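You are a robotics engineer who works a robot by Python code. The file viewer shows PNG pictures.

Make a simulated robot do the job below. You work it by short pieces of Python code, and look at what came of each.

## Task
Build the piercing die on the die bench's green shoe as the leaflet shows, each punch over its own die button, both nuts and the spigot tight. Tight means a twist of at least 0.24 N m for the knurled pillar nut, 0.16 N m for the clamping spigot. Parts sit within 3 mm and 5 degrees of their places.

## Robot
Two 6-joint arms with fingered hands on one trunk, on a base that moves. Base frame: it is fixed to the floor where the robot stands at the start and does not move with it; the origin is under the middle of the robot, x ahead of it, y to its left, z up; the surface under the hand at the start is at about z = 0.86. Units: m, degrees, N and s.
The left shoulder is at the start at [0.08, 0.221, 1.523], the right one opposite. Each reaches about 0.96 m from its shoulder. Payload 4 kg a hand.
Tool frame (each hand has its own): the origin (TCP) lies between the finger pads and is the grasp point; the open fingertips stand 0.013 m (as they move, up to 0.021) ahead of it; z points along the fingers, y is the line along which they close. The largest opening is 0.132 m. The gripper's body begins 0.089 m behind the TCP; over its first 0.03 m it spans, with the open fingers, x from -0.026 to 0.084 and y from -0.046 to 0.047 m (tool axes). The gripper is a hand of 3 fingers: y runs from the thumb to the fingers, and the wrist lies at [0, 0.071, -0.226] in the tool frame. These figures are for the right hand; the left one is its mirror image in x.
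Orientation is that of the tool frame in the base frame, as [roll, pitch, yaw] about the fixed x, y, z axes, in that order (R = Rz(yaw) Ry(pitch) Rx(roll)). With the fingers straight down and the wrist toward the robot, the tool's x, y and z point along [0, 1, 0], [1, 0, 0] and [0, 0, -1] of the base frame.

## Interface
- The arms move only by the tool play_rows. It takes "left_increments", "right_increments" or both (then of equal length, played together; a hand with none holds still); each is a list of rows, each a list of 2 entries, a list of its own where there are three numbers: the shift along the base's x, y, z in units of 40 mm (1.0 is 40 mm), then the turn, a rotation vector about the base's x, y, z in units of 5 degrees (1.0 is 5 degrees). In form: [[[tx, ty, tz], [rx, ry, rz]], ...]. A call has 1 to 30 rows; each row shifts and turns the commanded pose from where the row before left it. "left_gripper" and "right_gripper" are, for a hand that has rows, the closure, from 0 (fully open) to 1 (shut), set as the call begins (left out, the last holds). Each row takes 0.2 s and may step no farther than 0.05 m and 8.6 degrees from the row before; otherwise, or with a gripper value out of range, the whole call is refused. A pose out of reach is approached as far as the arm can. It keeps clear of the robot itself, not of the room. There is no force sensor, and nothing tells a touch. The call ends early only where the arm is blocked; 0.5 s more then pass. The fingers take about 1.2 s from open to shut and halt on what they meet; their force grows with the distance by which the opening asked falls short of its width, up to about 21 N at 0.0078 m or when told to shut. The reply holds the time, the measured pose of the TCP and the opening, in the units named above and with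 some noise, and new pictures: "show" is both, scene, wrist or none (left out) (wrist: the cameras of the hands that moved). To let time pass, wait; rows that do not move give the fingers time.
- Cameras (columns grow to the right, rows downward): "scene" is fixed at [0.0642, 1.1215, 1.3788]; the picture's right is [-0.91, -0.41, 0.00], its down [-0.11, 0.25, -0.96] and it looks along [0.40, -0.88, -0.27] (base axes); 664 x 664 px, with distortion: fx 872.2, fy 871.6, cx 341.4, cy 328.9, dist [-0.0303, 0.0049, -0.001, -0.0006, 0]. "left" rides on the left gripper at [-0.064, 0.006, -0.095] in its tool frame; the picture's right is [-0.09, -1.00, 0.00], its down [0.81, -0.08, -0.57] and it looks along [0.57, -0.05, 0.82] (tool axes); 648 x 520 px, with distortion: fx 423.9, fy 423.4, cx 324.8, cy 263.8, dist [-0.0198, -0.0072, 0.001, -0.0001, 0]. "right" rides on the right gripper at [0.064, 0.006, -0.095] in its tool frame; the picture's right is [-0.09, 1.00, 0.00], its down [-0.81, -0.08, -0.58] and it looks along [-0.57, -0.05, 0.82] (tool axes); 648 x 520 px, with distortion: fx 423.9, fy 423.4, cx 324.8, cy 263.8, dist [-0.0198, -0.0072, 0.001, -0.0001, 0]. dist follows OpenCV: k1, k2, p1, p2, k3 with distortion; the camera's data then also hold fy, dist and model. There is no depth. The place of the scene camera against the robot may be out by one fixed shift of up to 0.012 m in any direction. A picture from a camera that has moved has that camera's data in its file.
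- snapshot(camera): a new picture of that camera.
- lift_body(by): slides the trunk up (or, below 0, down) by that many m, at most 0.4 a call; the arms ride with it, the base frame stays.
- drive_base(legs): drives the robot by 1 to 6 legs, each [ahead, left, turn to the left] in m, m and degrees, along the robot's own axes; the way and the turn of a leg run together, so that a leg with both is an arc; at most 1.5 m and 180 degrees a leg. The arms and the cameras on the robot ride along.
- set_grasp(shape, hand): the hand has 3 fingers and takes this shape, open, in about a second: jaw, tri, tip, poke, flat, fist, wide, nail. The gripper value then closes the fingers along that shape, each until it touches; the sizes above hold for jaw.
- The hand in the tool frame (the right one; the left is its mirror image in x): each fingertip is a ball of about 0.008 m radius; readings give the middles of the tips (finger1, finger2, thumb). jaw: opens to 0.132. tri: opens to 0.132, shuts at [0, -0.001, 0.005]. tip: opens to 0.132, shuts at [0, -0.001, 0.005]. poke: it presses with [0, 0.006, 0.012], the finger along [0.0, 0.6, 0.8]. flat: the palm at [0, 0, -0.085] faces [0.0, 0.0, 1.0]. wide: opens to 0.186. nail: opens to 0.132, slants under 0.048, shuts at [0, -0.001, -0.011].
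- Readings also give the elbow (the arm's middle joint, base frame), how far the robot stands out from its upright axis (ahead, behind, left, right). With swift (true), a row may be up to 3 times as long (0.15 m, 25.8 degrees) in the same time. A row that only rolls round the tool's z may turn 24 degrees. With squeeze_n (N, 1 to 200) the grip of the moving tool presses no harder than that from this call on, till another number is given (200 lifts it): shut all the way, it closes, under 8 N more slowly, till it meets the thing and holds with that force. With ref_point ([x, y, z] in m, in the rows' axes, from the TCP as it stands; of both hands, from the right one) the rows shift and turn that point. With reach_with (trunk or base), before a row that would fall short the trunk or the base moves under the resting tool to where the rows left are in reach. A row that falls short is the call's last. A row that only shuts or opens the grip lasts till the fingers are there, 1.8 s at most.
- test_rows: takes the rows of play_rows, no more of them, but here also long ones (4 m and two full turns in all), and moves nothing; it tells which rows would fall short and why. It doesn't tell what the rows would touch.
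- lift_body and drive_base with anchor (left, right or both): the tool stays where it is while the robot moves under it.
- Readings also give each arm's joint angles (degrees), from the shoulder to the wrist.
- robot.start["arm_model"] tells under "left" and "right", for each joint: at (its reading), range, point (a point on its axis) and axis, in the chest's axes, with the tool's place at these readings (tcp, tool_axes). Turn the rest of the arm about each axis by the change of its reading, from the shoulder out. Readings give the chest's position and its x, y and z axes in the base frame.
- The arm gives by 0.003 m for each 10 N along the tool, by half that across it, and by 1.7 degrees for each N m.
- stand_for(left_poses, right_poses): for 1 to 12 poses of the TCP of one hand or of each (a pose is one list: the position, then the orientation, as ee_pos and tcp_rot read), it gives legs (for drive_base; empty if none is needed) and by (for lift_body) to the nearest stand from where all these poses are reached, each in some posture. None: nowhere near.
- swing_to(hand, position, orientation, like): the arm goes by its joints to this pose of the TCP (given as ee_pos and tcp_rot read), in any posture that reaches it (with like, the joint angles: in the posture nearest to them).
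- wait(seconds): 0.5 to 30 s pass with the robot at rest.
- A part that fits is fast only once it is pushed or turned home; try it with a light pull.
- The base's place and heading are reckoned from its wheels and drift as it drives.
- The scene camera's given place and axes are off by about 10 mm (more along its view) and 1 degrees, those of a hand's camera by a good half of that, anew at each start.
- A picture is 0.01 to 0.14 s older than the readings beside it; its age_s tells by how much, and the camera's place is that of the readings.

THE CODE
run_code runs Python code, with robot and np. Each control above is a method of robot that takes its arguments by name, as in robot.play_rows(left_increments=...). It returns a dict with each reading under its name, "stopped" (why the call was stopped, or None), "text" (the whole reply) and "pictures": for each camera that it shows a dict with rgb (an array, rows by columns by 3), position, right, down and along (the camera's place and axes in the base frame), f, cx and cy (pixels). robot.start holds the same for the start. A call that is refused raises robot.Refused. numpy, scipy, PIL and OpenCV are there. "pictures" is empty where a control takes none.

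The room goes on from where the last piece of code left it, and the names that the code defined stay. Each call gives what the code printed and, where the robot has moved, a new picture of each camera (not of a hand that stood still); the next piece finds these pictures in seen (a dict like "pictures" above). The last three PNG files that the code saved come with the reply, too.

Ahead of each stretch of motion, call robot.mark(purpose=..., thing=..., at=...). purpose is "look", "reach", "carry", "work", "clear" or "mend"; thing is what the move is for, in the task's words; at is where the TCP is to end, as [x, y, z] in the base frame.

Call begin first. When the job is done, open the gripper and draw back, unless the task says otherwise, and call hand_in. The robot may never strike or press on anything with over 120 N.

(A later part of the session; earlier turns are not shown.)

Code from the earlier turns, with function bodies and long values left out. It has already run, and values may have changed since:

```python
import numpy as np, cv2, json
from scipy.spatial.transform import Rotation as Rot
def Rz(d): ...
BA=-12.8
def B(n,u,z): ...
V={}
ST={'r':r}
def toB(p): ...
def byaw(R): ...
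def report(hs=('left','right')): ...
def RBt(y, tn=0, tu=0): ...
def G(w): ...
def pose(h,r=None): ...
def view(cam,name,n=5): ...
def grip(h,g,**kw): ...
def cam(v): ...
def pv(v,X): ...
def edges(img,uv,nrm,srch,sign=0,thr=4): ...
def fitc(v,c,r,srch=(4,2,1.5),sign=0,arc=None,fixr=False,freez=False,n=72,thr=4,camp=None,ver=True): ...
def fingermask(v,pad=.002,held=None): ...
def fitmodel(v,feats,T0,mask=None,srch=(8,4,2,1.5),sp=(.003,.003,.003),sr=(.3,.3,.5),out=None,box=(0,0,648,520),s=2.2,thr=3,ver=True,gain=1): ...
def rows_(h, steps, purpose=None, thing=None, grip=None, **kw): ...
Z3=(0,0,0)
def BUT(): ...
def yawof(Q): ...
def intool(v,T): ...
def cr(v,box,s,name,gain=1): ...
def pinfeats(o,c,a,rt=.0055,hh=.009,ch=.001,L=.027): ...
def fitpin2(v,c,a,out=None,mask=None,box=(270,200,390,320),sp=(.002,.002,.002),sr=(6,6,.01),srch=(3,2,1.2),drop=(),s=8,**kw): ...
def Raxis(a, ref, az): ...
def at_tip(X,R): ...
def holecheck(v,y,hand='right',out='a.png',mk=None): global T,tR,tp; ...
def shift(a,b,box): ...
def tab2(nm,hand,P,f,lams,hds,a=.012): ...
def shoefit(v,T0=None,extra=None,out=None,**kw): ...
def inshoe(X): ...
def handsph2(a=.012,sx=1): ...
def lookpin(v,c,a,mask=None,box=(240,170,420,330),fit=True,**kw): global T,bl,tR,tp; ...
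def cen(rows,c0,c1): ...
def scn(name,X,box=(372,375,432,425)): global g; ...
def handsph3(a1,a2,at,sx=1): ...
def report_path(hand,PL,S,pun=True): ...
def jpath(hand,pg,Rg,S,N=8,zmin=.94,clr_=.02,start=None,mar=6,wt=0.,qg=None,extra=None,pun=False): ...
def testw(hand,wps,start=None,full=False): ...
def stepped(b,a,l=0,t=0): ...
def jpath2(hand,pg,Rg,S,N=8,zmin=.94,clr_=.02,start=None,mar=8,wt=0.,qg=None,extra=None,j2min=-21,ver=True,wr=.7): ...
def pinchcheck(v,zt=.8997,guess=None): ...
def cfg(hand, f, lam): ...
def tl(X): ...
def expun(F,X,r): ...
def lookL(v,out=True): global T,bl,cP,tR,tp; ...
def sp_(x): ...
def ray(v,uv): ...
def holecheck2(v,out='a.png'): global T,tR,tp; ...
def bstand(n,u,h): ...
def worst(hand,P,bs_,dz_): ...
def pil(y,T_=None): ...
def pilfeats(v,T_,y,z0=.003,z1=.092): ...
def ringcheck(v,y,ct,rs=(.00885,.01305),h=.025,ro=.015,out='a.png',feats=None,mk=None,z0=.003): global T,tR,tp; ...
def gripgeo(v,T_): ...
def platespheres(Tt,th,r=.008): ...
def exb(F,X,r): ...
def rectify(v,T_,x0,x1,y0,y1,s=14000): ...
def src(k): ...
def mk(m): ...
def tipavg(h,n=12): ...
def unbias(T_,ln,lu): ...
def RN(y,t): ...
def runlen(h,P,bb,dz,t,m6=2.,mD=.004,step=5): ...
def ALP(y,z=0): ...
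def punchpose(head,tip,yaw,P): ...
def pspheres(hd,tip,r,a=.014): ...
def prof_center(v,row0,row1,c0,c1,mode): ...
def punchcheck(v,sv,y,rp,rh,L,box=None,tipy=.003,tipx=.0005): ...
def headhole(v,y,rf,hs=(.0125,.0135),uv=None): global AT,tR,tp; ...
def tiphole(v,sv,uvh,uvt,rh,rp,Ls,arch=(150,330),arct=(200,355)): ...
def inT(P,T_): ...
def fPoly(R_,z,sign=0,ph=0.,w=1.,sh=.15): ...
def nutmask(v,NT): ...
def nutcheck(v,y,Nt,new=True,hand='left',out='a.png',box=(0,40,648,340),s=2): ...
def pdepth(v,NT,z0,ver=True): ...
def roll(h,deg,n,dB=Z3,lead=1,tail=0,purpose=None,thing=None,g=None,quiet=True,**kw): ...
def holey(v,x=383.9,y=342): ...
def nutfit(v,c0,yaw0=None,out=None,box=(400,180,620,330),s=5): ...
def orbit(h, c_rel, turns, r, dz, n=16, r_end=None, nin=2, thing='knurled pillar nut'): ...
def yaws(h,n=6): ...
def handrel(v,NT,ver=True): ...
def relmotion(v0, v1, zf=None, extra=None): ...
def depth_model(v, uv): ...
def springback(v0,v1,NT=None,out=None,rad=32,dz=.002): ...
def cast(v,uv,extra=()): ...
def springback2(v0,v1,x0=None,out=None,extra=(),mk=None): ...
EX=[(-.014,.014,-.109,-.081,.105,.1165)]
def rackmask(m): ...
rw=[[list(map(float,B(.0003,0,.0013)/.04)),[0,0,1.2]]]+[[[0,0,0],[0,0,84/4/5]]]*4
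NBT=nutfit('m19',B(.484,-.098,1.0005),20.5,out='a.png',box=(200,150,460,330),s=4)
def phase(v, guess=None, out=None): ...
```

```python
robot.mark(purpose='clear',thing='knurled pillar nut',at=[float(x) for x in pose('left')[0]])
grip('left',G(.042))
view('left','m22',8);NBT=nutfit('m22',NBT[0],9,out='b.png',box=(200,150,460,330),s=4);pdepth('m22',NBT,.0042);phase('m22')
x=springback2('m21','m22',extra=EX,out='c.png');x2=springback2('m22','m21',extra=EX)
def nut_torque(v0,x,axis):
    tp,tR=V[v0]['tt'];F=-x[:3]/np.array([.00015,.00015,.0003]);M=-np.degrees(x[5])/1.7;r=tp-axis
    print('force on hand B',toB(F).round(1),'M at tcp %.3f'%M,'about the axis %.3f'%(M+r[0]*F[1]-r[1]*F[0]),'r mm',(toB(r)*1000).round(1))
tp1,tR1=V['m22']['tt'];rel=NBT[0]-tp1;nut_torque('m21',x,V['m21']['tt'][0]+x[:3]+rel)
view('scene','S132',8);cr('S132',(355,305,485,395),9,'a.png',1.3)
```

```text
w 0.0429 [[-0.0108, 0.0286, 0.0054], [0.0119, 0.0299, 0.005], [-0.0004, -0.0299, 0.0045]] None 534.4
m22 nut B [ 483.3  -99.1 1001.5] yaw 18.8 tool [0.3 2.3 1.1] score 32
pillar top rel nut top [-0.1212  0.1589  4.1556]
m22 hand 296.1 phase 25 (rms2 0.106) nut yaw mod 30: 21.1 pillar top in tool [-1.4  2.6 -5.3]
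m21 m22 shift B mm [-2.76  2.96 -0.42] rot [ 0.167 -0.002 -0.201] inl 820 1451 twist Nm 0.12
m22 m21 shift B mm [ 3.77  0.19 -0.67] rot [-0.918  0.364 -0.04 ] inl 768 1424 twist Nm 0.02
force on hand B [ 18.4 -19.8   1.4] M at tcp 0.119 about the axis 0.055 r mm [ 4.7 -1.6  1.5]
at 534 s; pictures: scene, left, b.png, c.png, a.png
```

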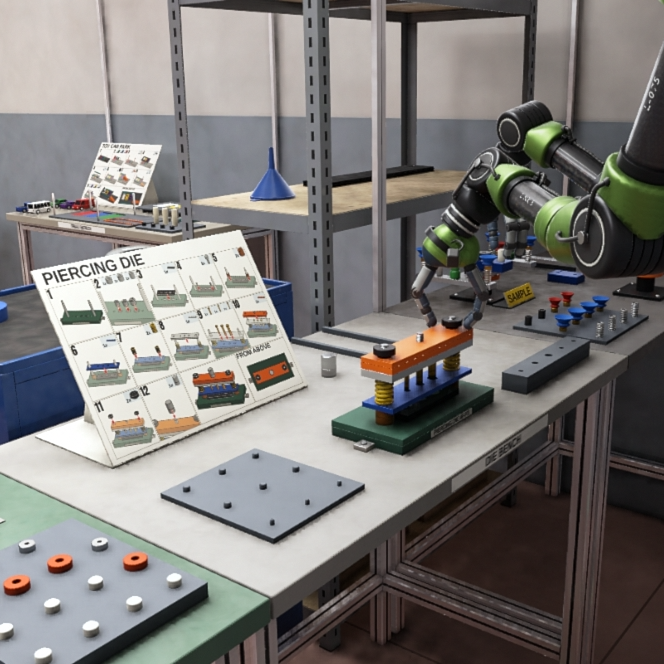

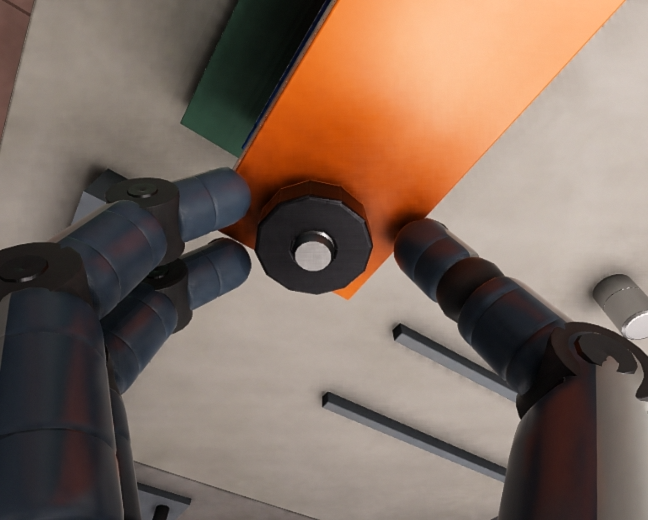

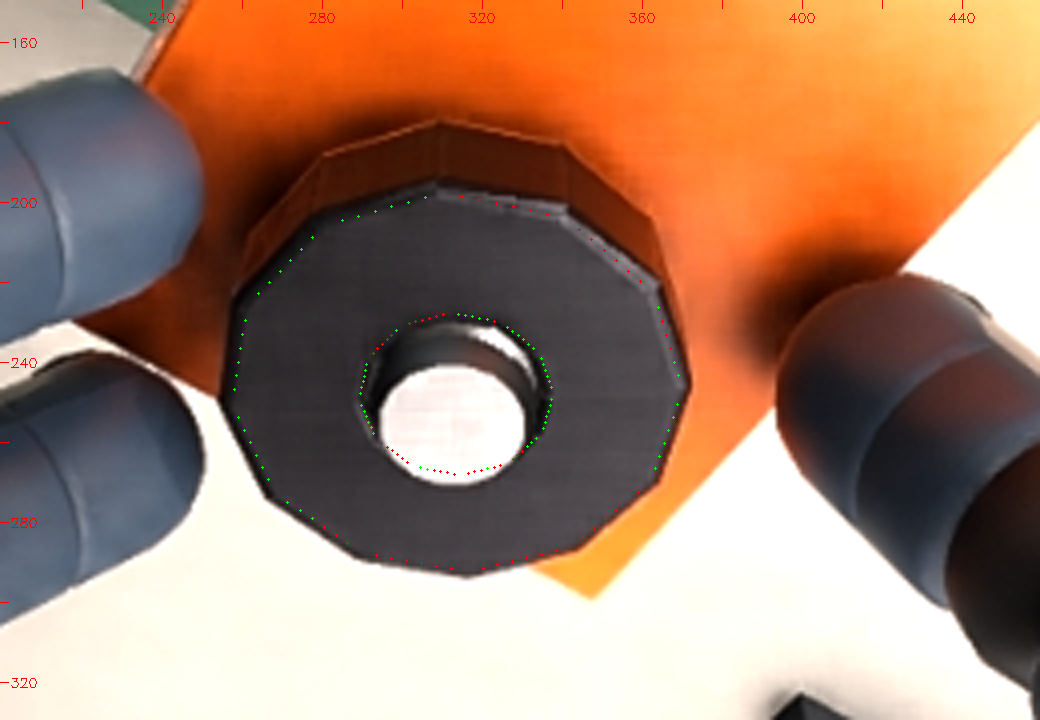

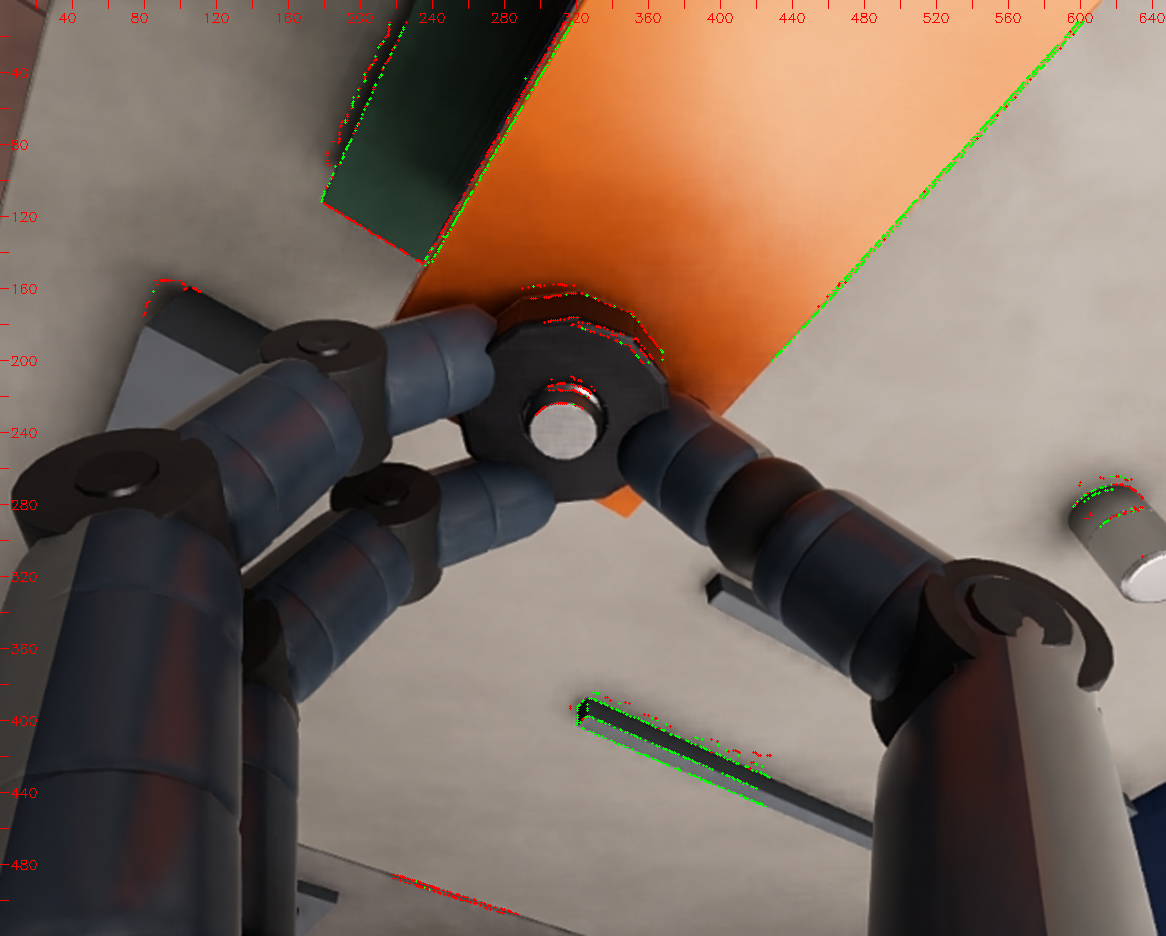

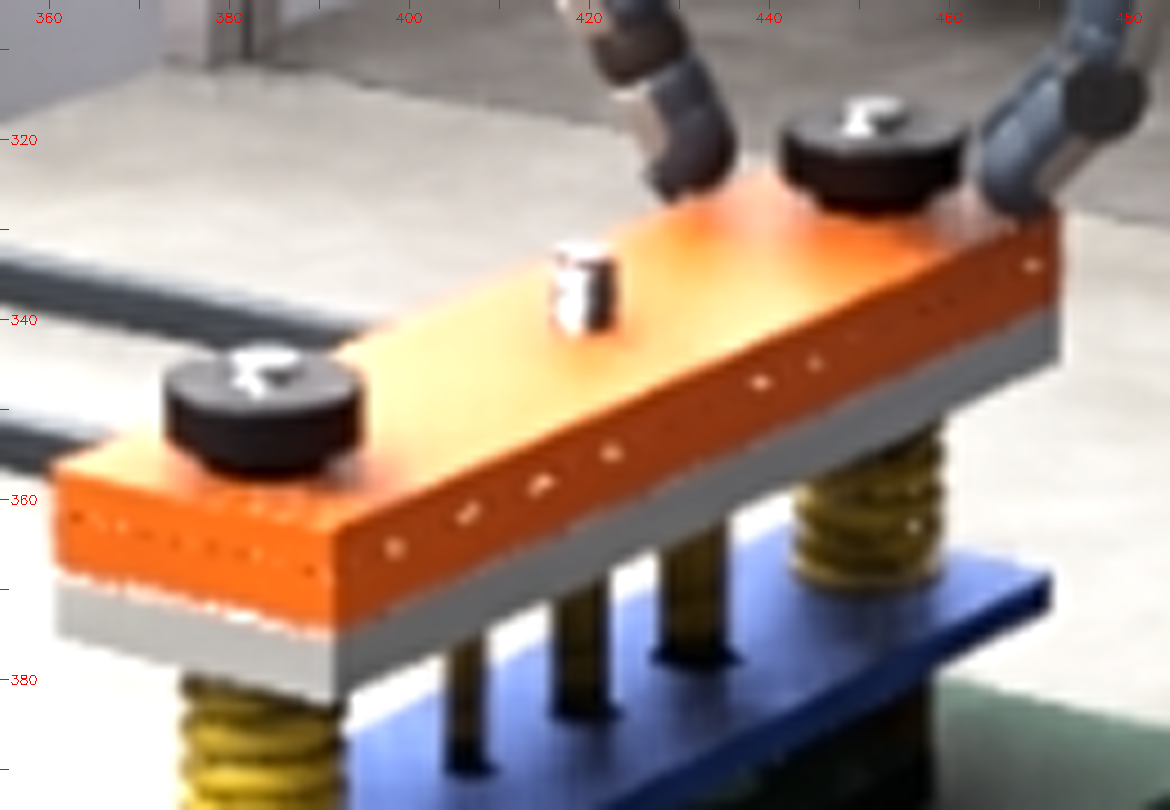

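```python
tR=V['m21']['tt'][1]
for yaw0 in (-.1,-.5,-.9):
    x0=np.r_[tR@np.array([-.0050,.0004,0]),0,0,np.radians(yaw0)]
    x=springback2('m21','m22',x0,extra=EX,out='c.png')
x2=springback2('m22','m21',-x,extra=EX)
nut_torque('m21',x,V['m21']['tt'][0]+x[:3]+rel)
for a,b_,N_ in (('m17','m18',None),('n20','n21',None),('n22','n23',None)):
    x=springback2(a,b_,extra=EX);tp1,tR1=V[b_]['tt'];rel_={'m18':[.0008,.0008,0],'n21':[-.0001,.0008,0],'n23':[.0018,.0012,0]}[b_]
    nut_torque(a,x,V[a]['tt'][0]+x[:3]+tR1@np.array(rel_))
```

```text
m21 m22 shift B mm [-2.74  4.49 -0.4 ] rot [ 0.01  -0.015 -0.321] inl 1044 1451 twist Nm 0.19
m21 m22 shift B mm [-2.74  4.49 -0.4 ] rot [ 0.011 -0.015 -0.322] inl 1042 1451 twist Nm 0.19
m21 m22 shift B mm [-2.74  4.48 -0.4 ] rot [ 0.011 -0.016 -0.322] inl 1040 1451 twist Nm 0.19
m22 m21 shift B mm [ 2.78 -4.48  0.39] rot [-0.014  0.021  0.32 ] inl 914 1424 twist Nm -0.19
force on hand B [ 18.3 -29.9   1.3] M at tcp 0.189 about the axis 0.106 r mm [ 4.7 -3.2  1.5]
m17 m18 shift B mm [-1.03  2.56 -1.39] rot [ 0.357  0.101 -0.507] inl 963 1088 twist Nm 0.30
force on hand B [  6.9 -17.    4.6] M at tcp 0.298 about the axis 0.277 r mm [ 2.1 -2.1  1.4]
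n20 n21 shift B mm [-2.7   1.06  0.2 ] rot [ 0.051  0.133 -0.444] inl 1151 1474 twist Nm 0.26
force on hand B [18.  -7.1 -0.7] M at tcp 0.261 about the axis 0.246 r mm [ 3.2 -0.4 -0.2]
n22 n23 shift B mm [-0.65  2.48  0.25] rot [ 0.044  0.059 -0.744] inl 1053 1429 twist Nm 0.44
force on hand B [  4.3 -16.5  -0.8] M at tcp 0.438 about the axis 0.424 r mm [ 0.9 -0.3 -0.3]
at 534 s; pictures: c.png
```

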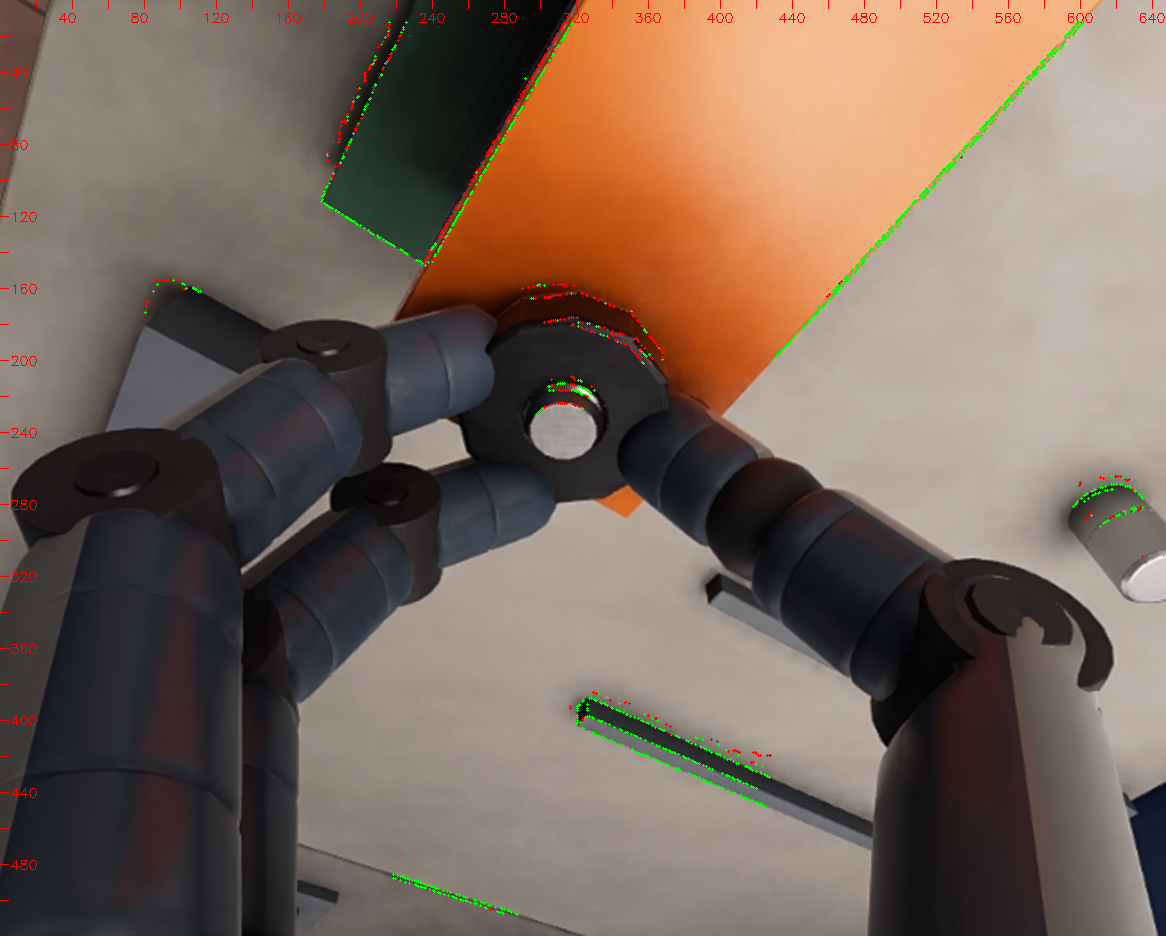

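```python
tp,tR=V['m22']['tt'];axB=tp+tR@np.array([.0007,.0023,.0012])
Rg=RBt(321);pg=axB-Rg@np.array([.0025,.001,.0019]);d=toB(pg-tp);dy=321-byaw(tR)%360;print(d*1000,dy)
rows_('left',[(d*k,[0,0,dy*j]) for k,j in ((.4,.25),(.3,.3),(.2,.3),(.1,.15))]+[(Z3,Z3)],'mend','knurled pillar nut')
view('left','m23',6);NBT=nutfit('m23',axB,21,out='b.png',box=(200,150,460,330),s=4);pdepth('m23',NBT,.0042);phase('m23')
```

```text
[-3.0775  0.6984  0.7257] 24.862665676859933
cmd [-3.0775  0.6984  0.7257] moved [-3.5636  1.2413  0.    ] now [ 481.7882  -96.6627 1002.4   ] w 0.0429 t 535.6 None
m23 nut B [ 484.7  -98.6 1000.4] yaw 19.3 tool [ 2.3 -0.1  2.5] score 53
pillar top rel nut top [-0.1564  0.0914  4.2437]
m23 hand 320.7 phase 29 (rms2 0.047) nut yaw mod 30: 19.7 pillar top in tool [ 0.3  0.2 -4.3]
at 536 s; pictures: scene, left, b.png
```

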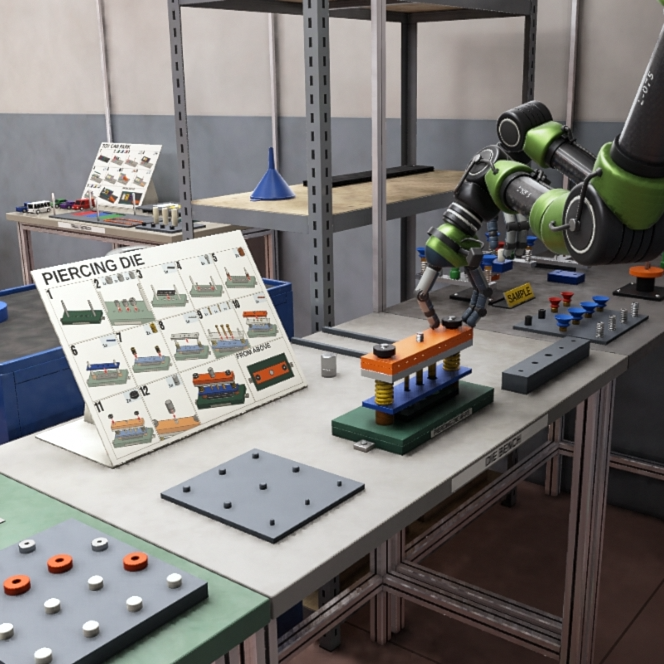

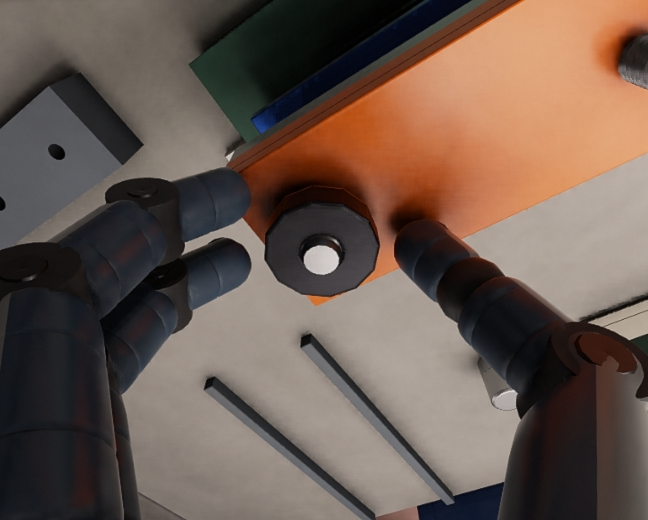

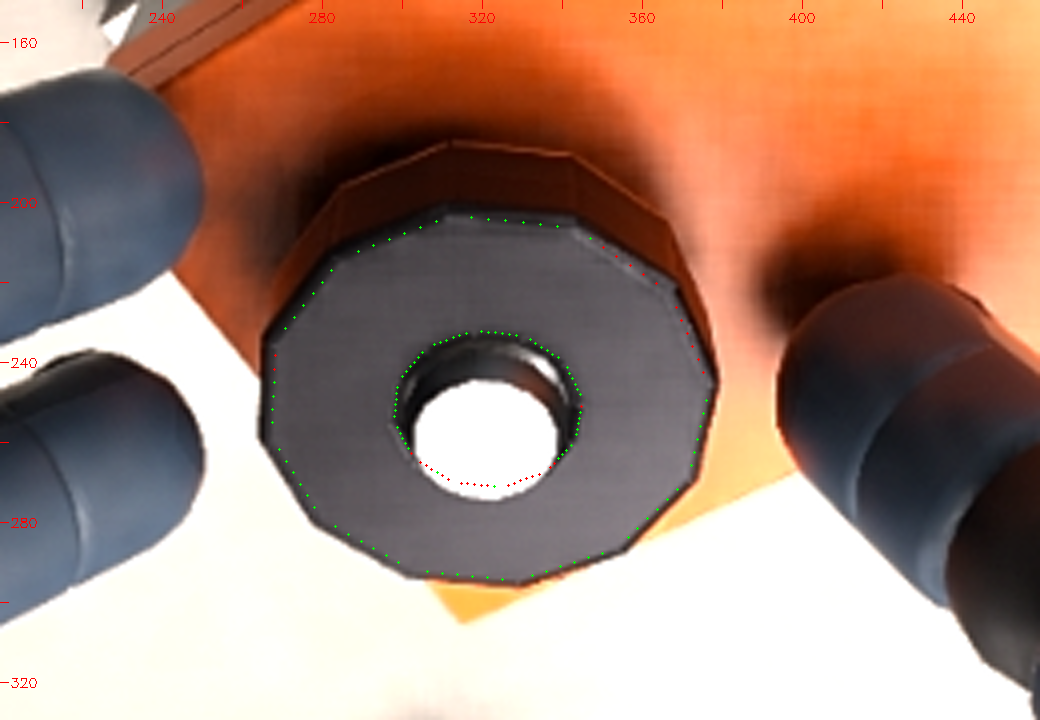

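```python
def silfit(v,ph,out=None,ct=None):
    tp,tR=V[v]['tt'];m=fingermask(v,.0005)
    uv0=None
    g=V[v]['rgb'].astype(float).mean(2)
    best=None
    for dx in (-.004,-.001,.002):
        c,r,E=fitc(v,tp+tR@np.array([dx,.0015,-.003]),.00495,srch=(6,3,2,1.5),sign=-1,fixr=True,ver=False)
        if best is None or len(E)>len(best[2]): best=(c,r,E)
    c,r,E=fitc(v,best[0],.00495,srch=(2,1.5),sign=-1,ver=False);o,_=cam(v)
    Q=Rz(BA+byaw(tR)+ph);Fs=[]
    for f,side in ((fPoly(.0169,-.0007,1),1),(fPoly(.0169,-.0088,1),-1)):
        sel=((f['N']@Q.T)@tR[:,0])*side>(-.1 if side==1 else .55);Fs.append({k:(a[sel] if isinstance(a,np.ndarray) else a) for k,a in f.items()})
    T_=fitmodel(v,Fs,(c-[0,0,.0043],Q),m,srch=(5,3,2,1.5),sr=(.05,.05,5),sp=(.003,.003,.003),ver=False,out=out,box=(240,150,400,310),s=5,gain=1.5)
    # pillar-top ray meets the nut's axis
    d=(c-o)/np.linalg.norm(c-o);s=np.linalg.lstsq(np.c_[d,-T_[1][:,2]],T_[0]-o,rcond=None);
    print(v,'depth %.3f'%(s[0][1]*1000),'miss %.2f'%(np.sqrt(s[1][0])*1000),'yaw %.1f'%(yawof(T_[1])%30),'tool',(intool(v,T_)[0]*1000).round(1),'n',len(E));return T_
for v,ph in (('n19',10),('n20',0),('n21',1),('n22',5),('n23',3.5),('m13',-1),('m14',-1),('m15',10),('m16',9),('m17',9),('m18',9),('m19',9),('m20',26),('m21',12),('m22',25),('m23',-1)):
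    silfit(v,ph,{'n21':'a.png','m17':'b.png','m23':'c.png'}.get(v))
```

```text
n19 depth 3.374 miss 0.01 yaw 6.3 tool [-4.2  2.  -0.3] n 72
n20 depth 3.520 miss 0.04 yaw 2.4 tool [-5.1  1.3 -2.5] n 72
n21 depth 3.529 miss 0.01 yaw 3.4 tool [-2.1  1.1 -2.2] n 72
n22 depth 3.624 miss 0.01 yaw 2.1 tool [-2.8  1.1 -2.3] n 72
n23 depth 3.608 miss 0.02 yaw 0.3 tool [-0.3  1.5 -1.9] n 72
m13 depth 3.208 miss 0.00 yaw 5.3 tool [-0.7  0.3  0.5] n 72
m14 depth 3.204 miss 0.01 yaw 5.7 tool [-2.9  1.1 -1.4] n 72
m15 depth 3.419 miss 0.05 yaw 7.9 tool [-2.7  2.6 -1.6] n 72
m16 depth 3.490 miss 0.01 yaw 10.5 tool [-2.2  2.9 -1.1] n 72
m17 depth 3.524 miss 0.05 yaw 19.8 tool [-1.7  2.6 -1. ] n 69
m18 depth 3.635 miss 0.02 yaw 19.2 tool [ 0.6  0.8 -2. ] n 66
m19 depth 3.384 miss 0.05 yaw 19.4 tool [-3.1  1.6 -1.4] n 72
m20 depth 3.589 miss 0.04 yaw 14.8 tool [-5.8  2.7 -1.8] n 72
m21 depth 3.680 miss 0.09 yaw 8.8 tool [-6.7  3.  -1.5] n 72
m22 depth 3.476 miss 0.00 yaw 19.7 tool [-1.6  2.6 -2.1] n 72
m23 depth 3.363 miss 0.01 yaw 20.0 tool [ 0.3  0.2 -1. ] n 72
at 536 s; pictures: a.png, b.png, c.png
```

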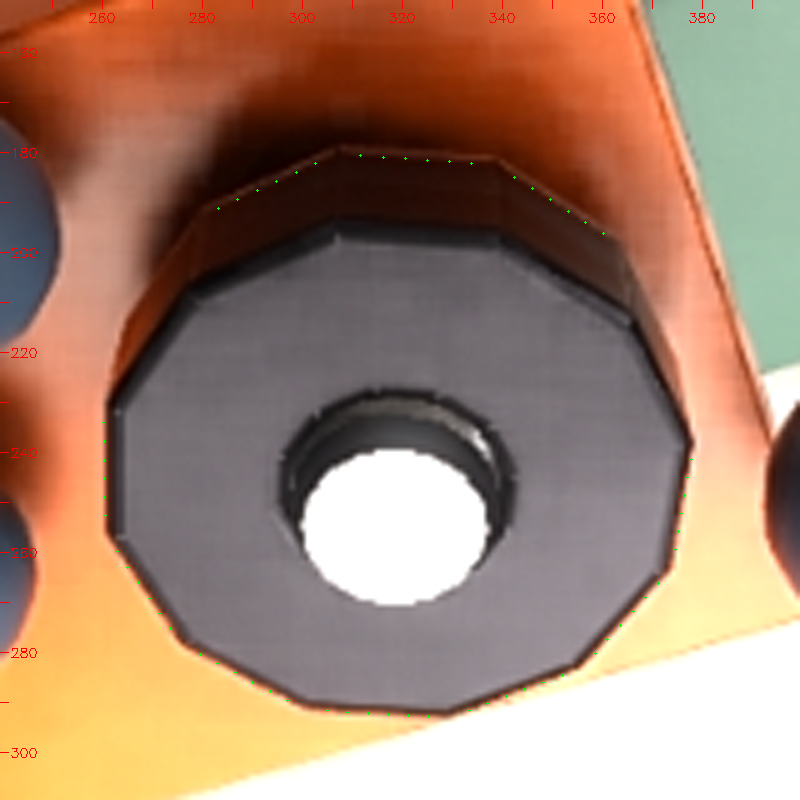

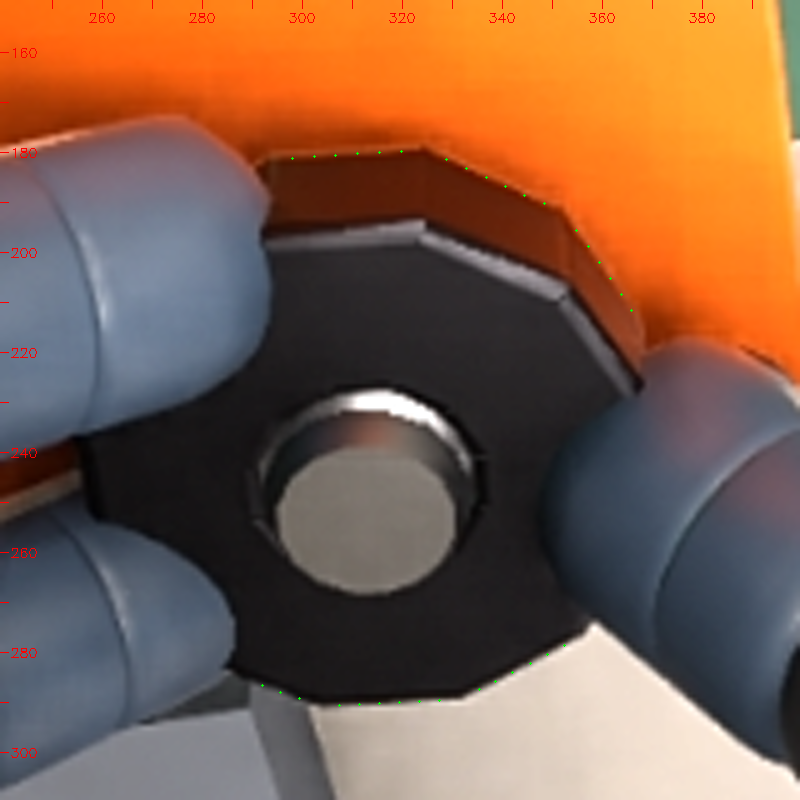

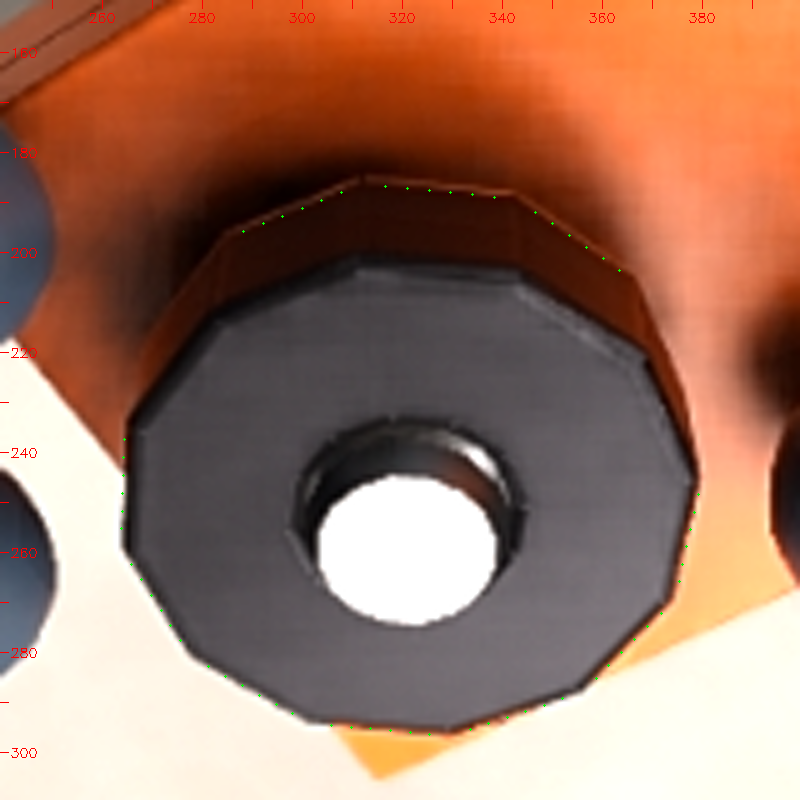

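```python
def lagfit(v0,v1,cmd,extra=EX):
    (p0,R0),(p1,R1)=V[v0]['tt'],V[v1]['tt'];x0=np.r_[p1-p0,Rot.from_matrix(R1@R0.T).as_rotvec()]
    import io,contextlib
    with contextlib.redirect_stdout(io.StringIO()) as f: x=springback2(v0,v1,x0,extra=extra)
    lag=np.degrees(x[5])-cmd;print(v1,'shift',(toB(x[:3])*1000).round(1),'tilt',np.degrees(toB(x[3:]))[:2].round(2),'lag %.2f deg = %.2f Nm'%(lag,lag/1.7),'(reading lag %.2f)'%(np.degrees(x0[5])-cmd),f.getvalue().split('inl')[1].split('twist')[0]);return x
roll('left',-14,3,lead=1,purpose='work',thing='knurled pillar nut',g=1,squeeze_n=200)
view('left','m24',6);phase('m24');print(ST['r']['left_fingertips']);cr('m24',(200,150,460,330),4,'a.png',1.8);lagfit('m23','m24',-14);silfit('m24',8)
```

```text
-14: yaw 307.3 [ 484.1  -99.1 1003.5] w 0.0254 j6,7 [-89.8, -107.4] dt 2.1 None
m24 hand 307.3 phase 12 (rms2 0.032) nut yaw mod 30: 19.3 pillar top in tool [-1.3  0.3 -4.5]
[[-0.0125, 0.0203, 0.0053], [0.0121, 0.0185, 0.0049], [-0.0002, -0.0218, 0.0031]]
m24 shift [ 1.3 -1.   0.1] tilt [ 0.38 -0.05] lag 0.86 deg = 0.51 Nm (reading lag 0.55)  719 1491 
m24 depth 3.587 miss 0.08 yaw 18.9 tool [-1.8  0.4 -1.6] n 72
at 538 s; pictures: scene, left, a.png
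```

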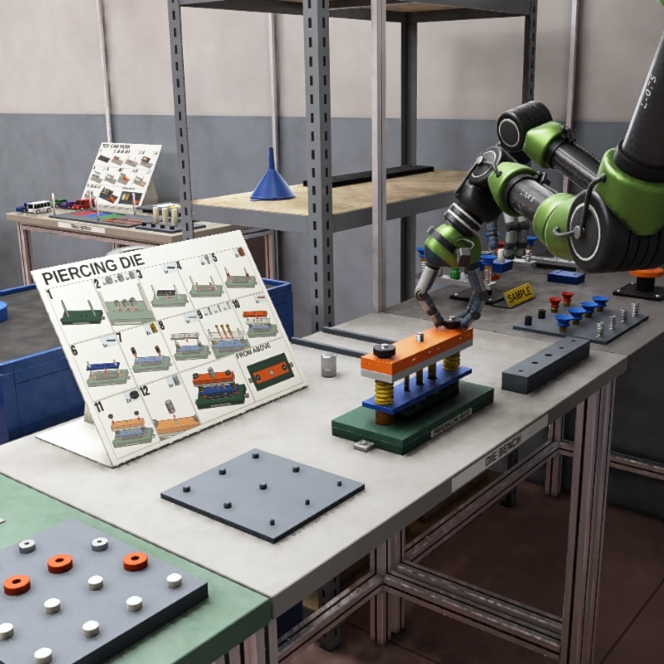

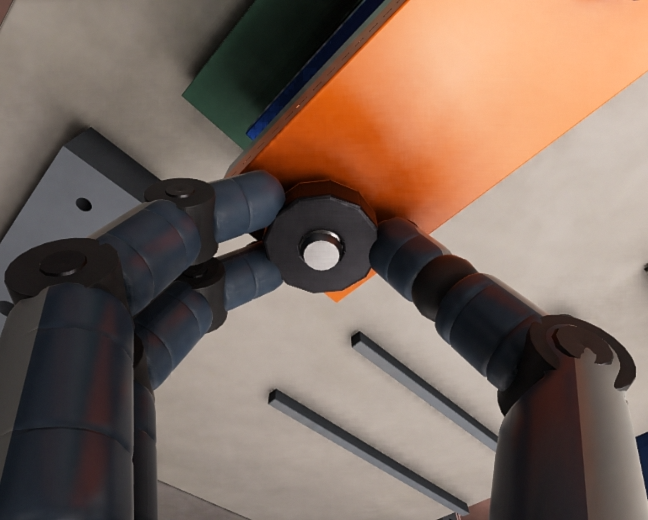

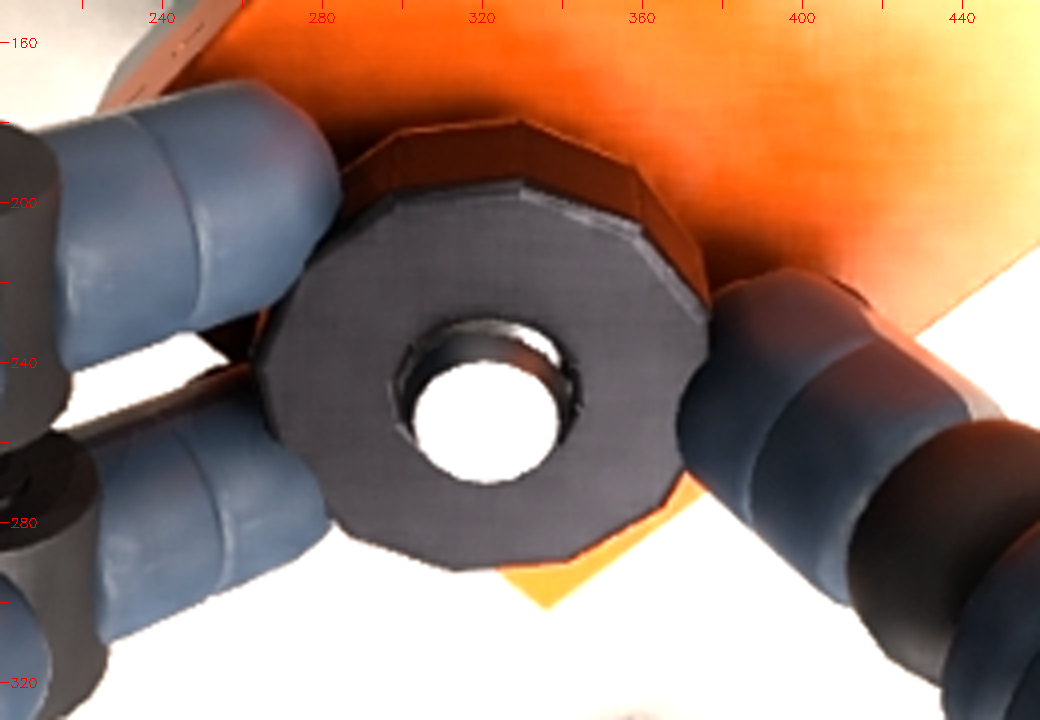

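```python
view('left','m24',8)
robot.mark(purpose='clear',thing='knurled pillar nut',at=[float(x) for x in pose('left')[0]])
grip('left',G(.042))
view('left','m25',8);T25=silfit('m25',12,'a.png')
x=springback2('m24','m25',extra=EX,out='c.png');x2=springback2('m25','m24',-x,extra=EX)
tp1,tR1=V['m25']['tt'];rel=T25[0]-tp1+tR1@np.array([.002,0,0]);nut_torque('m24',x,V['m24']['tt'][0]+x[:3]+rel);lagfit('m23','m25',-14)
```

```text
w 0.0425 [[-0.0127, 0.0273, 0.0043], [0.0121, 0.0286, 0.0053], [-0.0003, -0.0301, 0.0039]] None 539.0
m25 depth 3.408 miss 0.05 yaw 19.9 tool [ 0.4 -0.3 -1.5] n 72
m24 m25 shift B mm [-1.65  1.31 -0.04] rot [ 0.068  0.11  -0.435] inl 1259 1486 twist Nm 0.26
m25 m24 shift B mm [ 1.66 -1.29  0.03] rot [-0.072 -0.101  0.428] inl 1319 1482 twist Nm -0.25
force on hand B [11.  -8.7  0.1] M at tcp 0.256 about the axis 0.251 r mm [ 0.   0.4 -1.4]
m25 shift [-0.3  0.3 -0. ] tilt [0.42 0.08] lag 0.44 deg = 0.26 Nm (reading lag 0.23)  716 1489
at 539 s; pictures: scene, left, a.png, c.png
```

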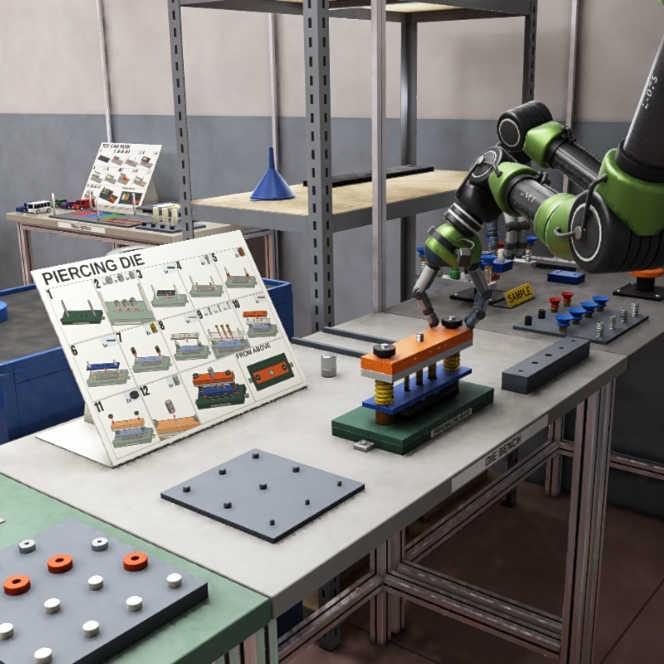

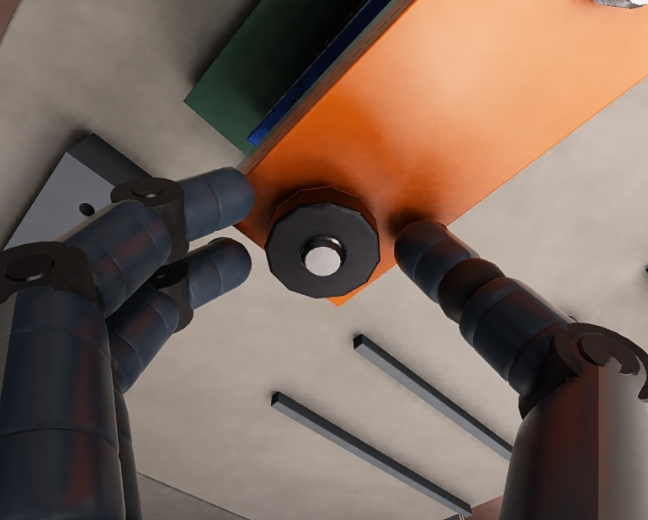

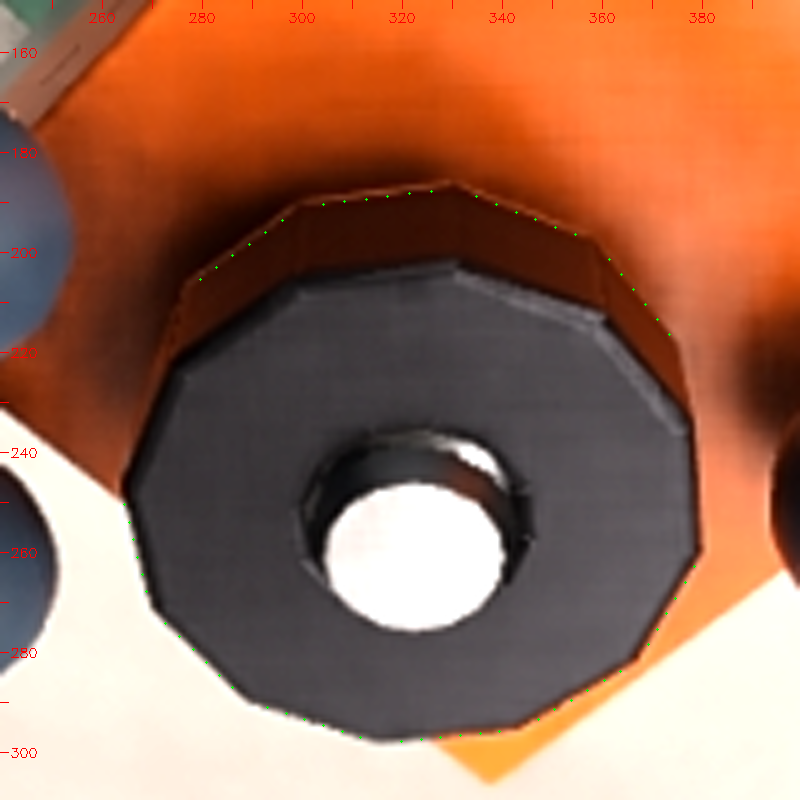

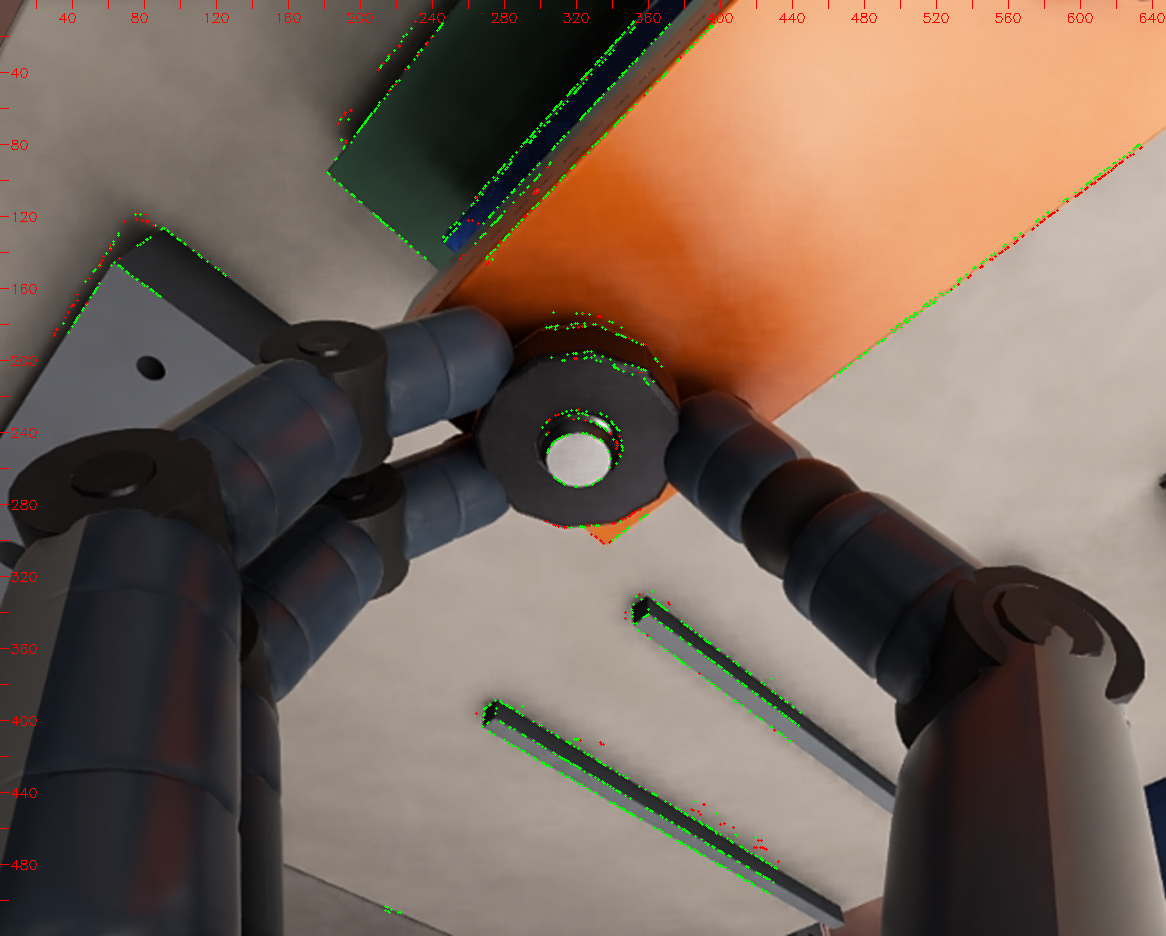

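```python
roll('left',-26,5,lead=1,purpose='work',thing='knurled pillar nut',g=1,squeeze_n=200)
view('left','m26',6);ph=phase('m26');print(ST['r']['left_fingertips']);cr('m26',(200,150,460,330),4,'a.png',1.8);lagfit('m25','m26',-26);silfit('m26',ph)
```

```text
-26: yaw 281.7 [ 483.5  -99.9 1002.1] w 0.0254 j6,7 [-76.3, -130.5] dt 2.9 None
m26 hand 281.7 phase 3 (rms2 0.037) nut yaw mod 30: 14.7 pillar top in tool [-2.3  0.1 -4.2]
[[-0.0117, 0.0186, 0.0047], [0.0123, 0.0185, 0.005], [-0.0001, -0.0223, 0.0032]]
m26 shift [ 1.8 -2.9 -0.8] tilt [-0.64  0.47] lag 0.70 deg = 0.41 Nm (reading lag 0.79)  374 1479 
m26 depth 3.664 miss 0.01 yaw 14.1 tool [-2.7  0.1 -1.2] n 72
at 542 s; pictures: scene, left, a.png
```

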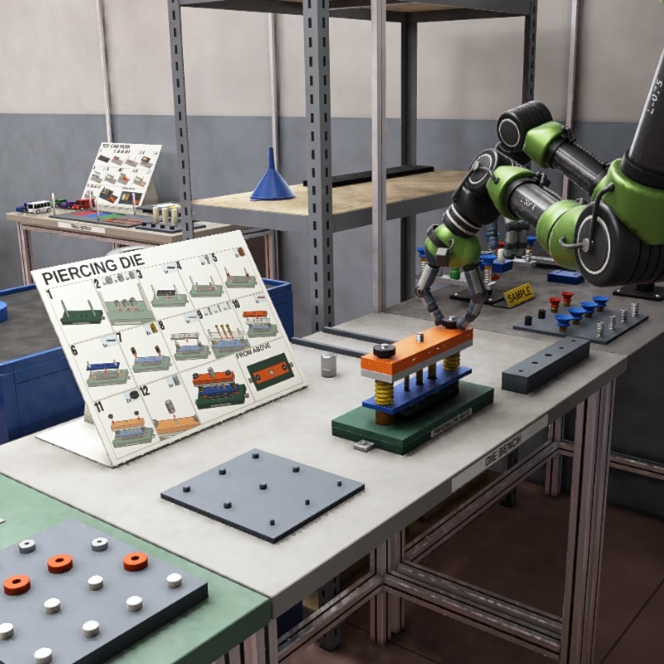

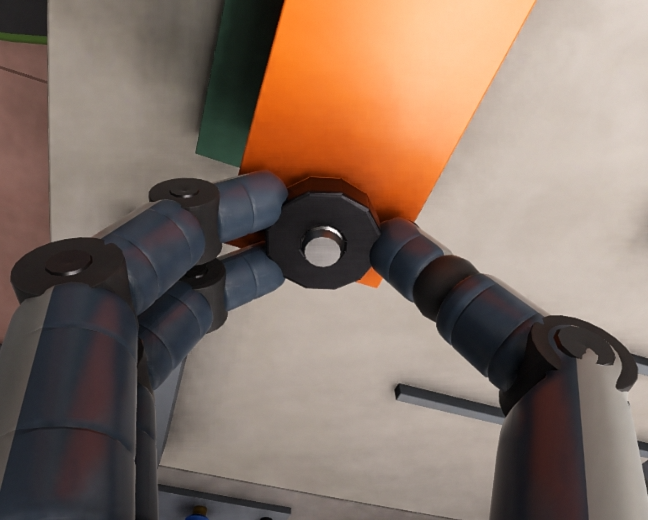

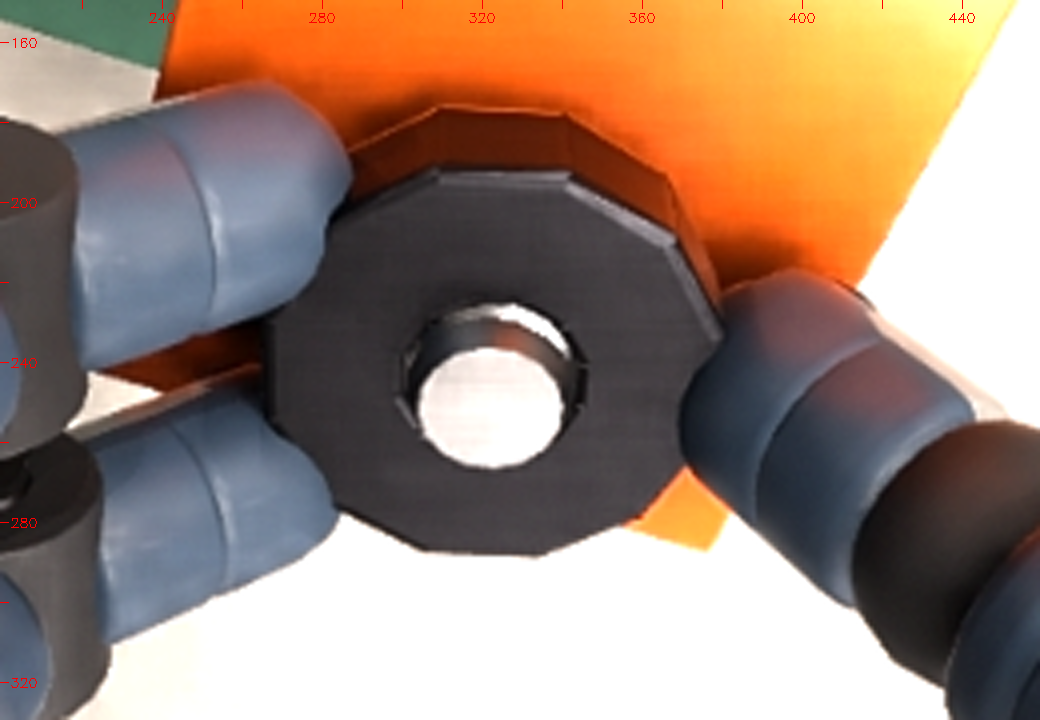

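```python
view('left','m26',8)
robot.mark(purpose='clear',thing='knurled pillar nut',at=[float(x) for x in pose('left')[0]])
grip('left',G(.042))
view('left','m27',8);ph=phase('m27');T27=silfit('m27',ph,'a.png')
tR=V['m26']['tt'][1];x=springback2('m26','m27',np.r_[tR@np.array([-.003,0,0]),0,0,np.radians(-.6)],extra=EX,out='c.png');x2=springback2('m27','m26',-x,extra=EX)
tp1,tR1=V['m27']['tt'];rel=T27[0]-tp1+tR1@np.array([.002,0,0]);nut_torque('m26',x,V['m26']['tt'][0]+x[:3]+rel)
```

```text
w 0.0416 [[-0.0128, 0.0297, 0.0043], [0.012, 0.0293, 0.0061], [-0.0001, -0.0305, 0.0051]] None 543.0
m27 hand 280.9 phase 4 (rms2 0.046) nut yaw mod 30: 14.9 pillar top in tool [ 0.6 -0.5 -4.2]
m27 depth 3.474 miss 0.03 yaw 15.5 tool [ 0.3 -0.6 -1.2] n 72
m26 m27 shift B mm [-1.25  2.98  0.05] rot [ 0.173  0.176 -1.095] inl 1120 1284 twist Nm 0.64
m27 m26 shift B mm [ 1.23 -2.92  0.05] rot [-0.17  -0.139  1.084] inl 1068 1251 twist Nm -0.64
force on hand B [  8.4 -19.8  -0.2] M at tcp 0.644 about the axis 0.646 r mm [ 0.2 -0.8 -1.2]
at 543 s; pictures: scene, left, a.png, c.png
```

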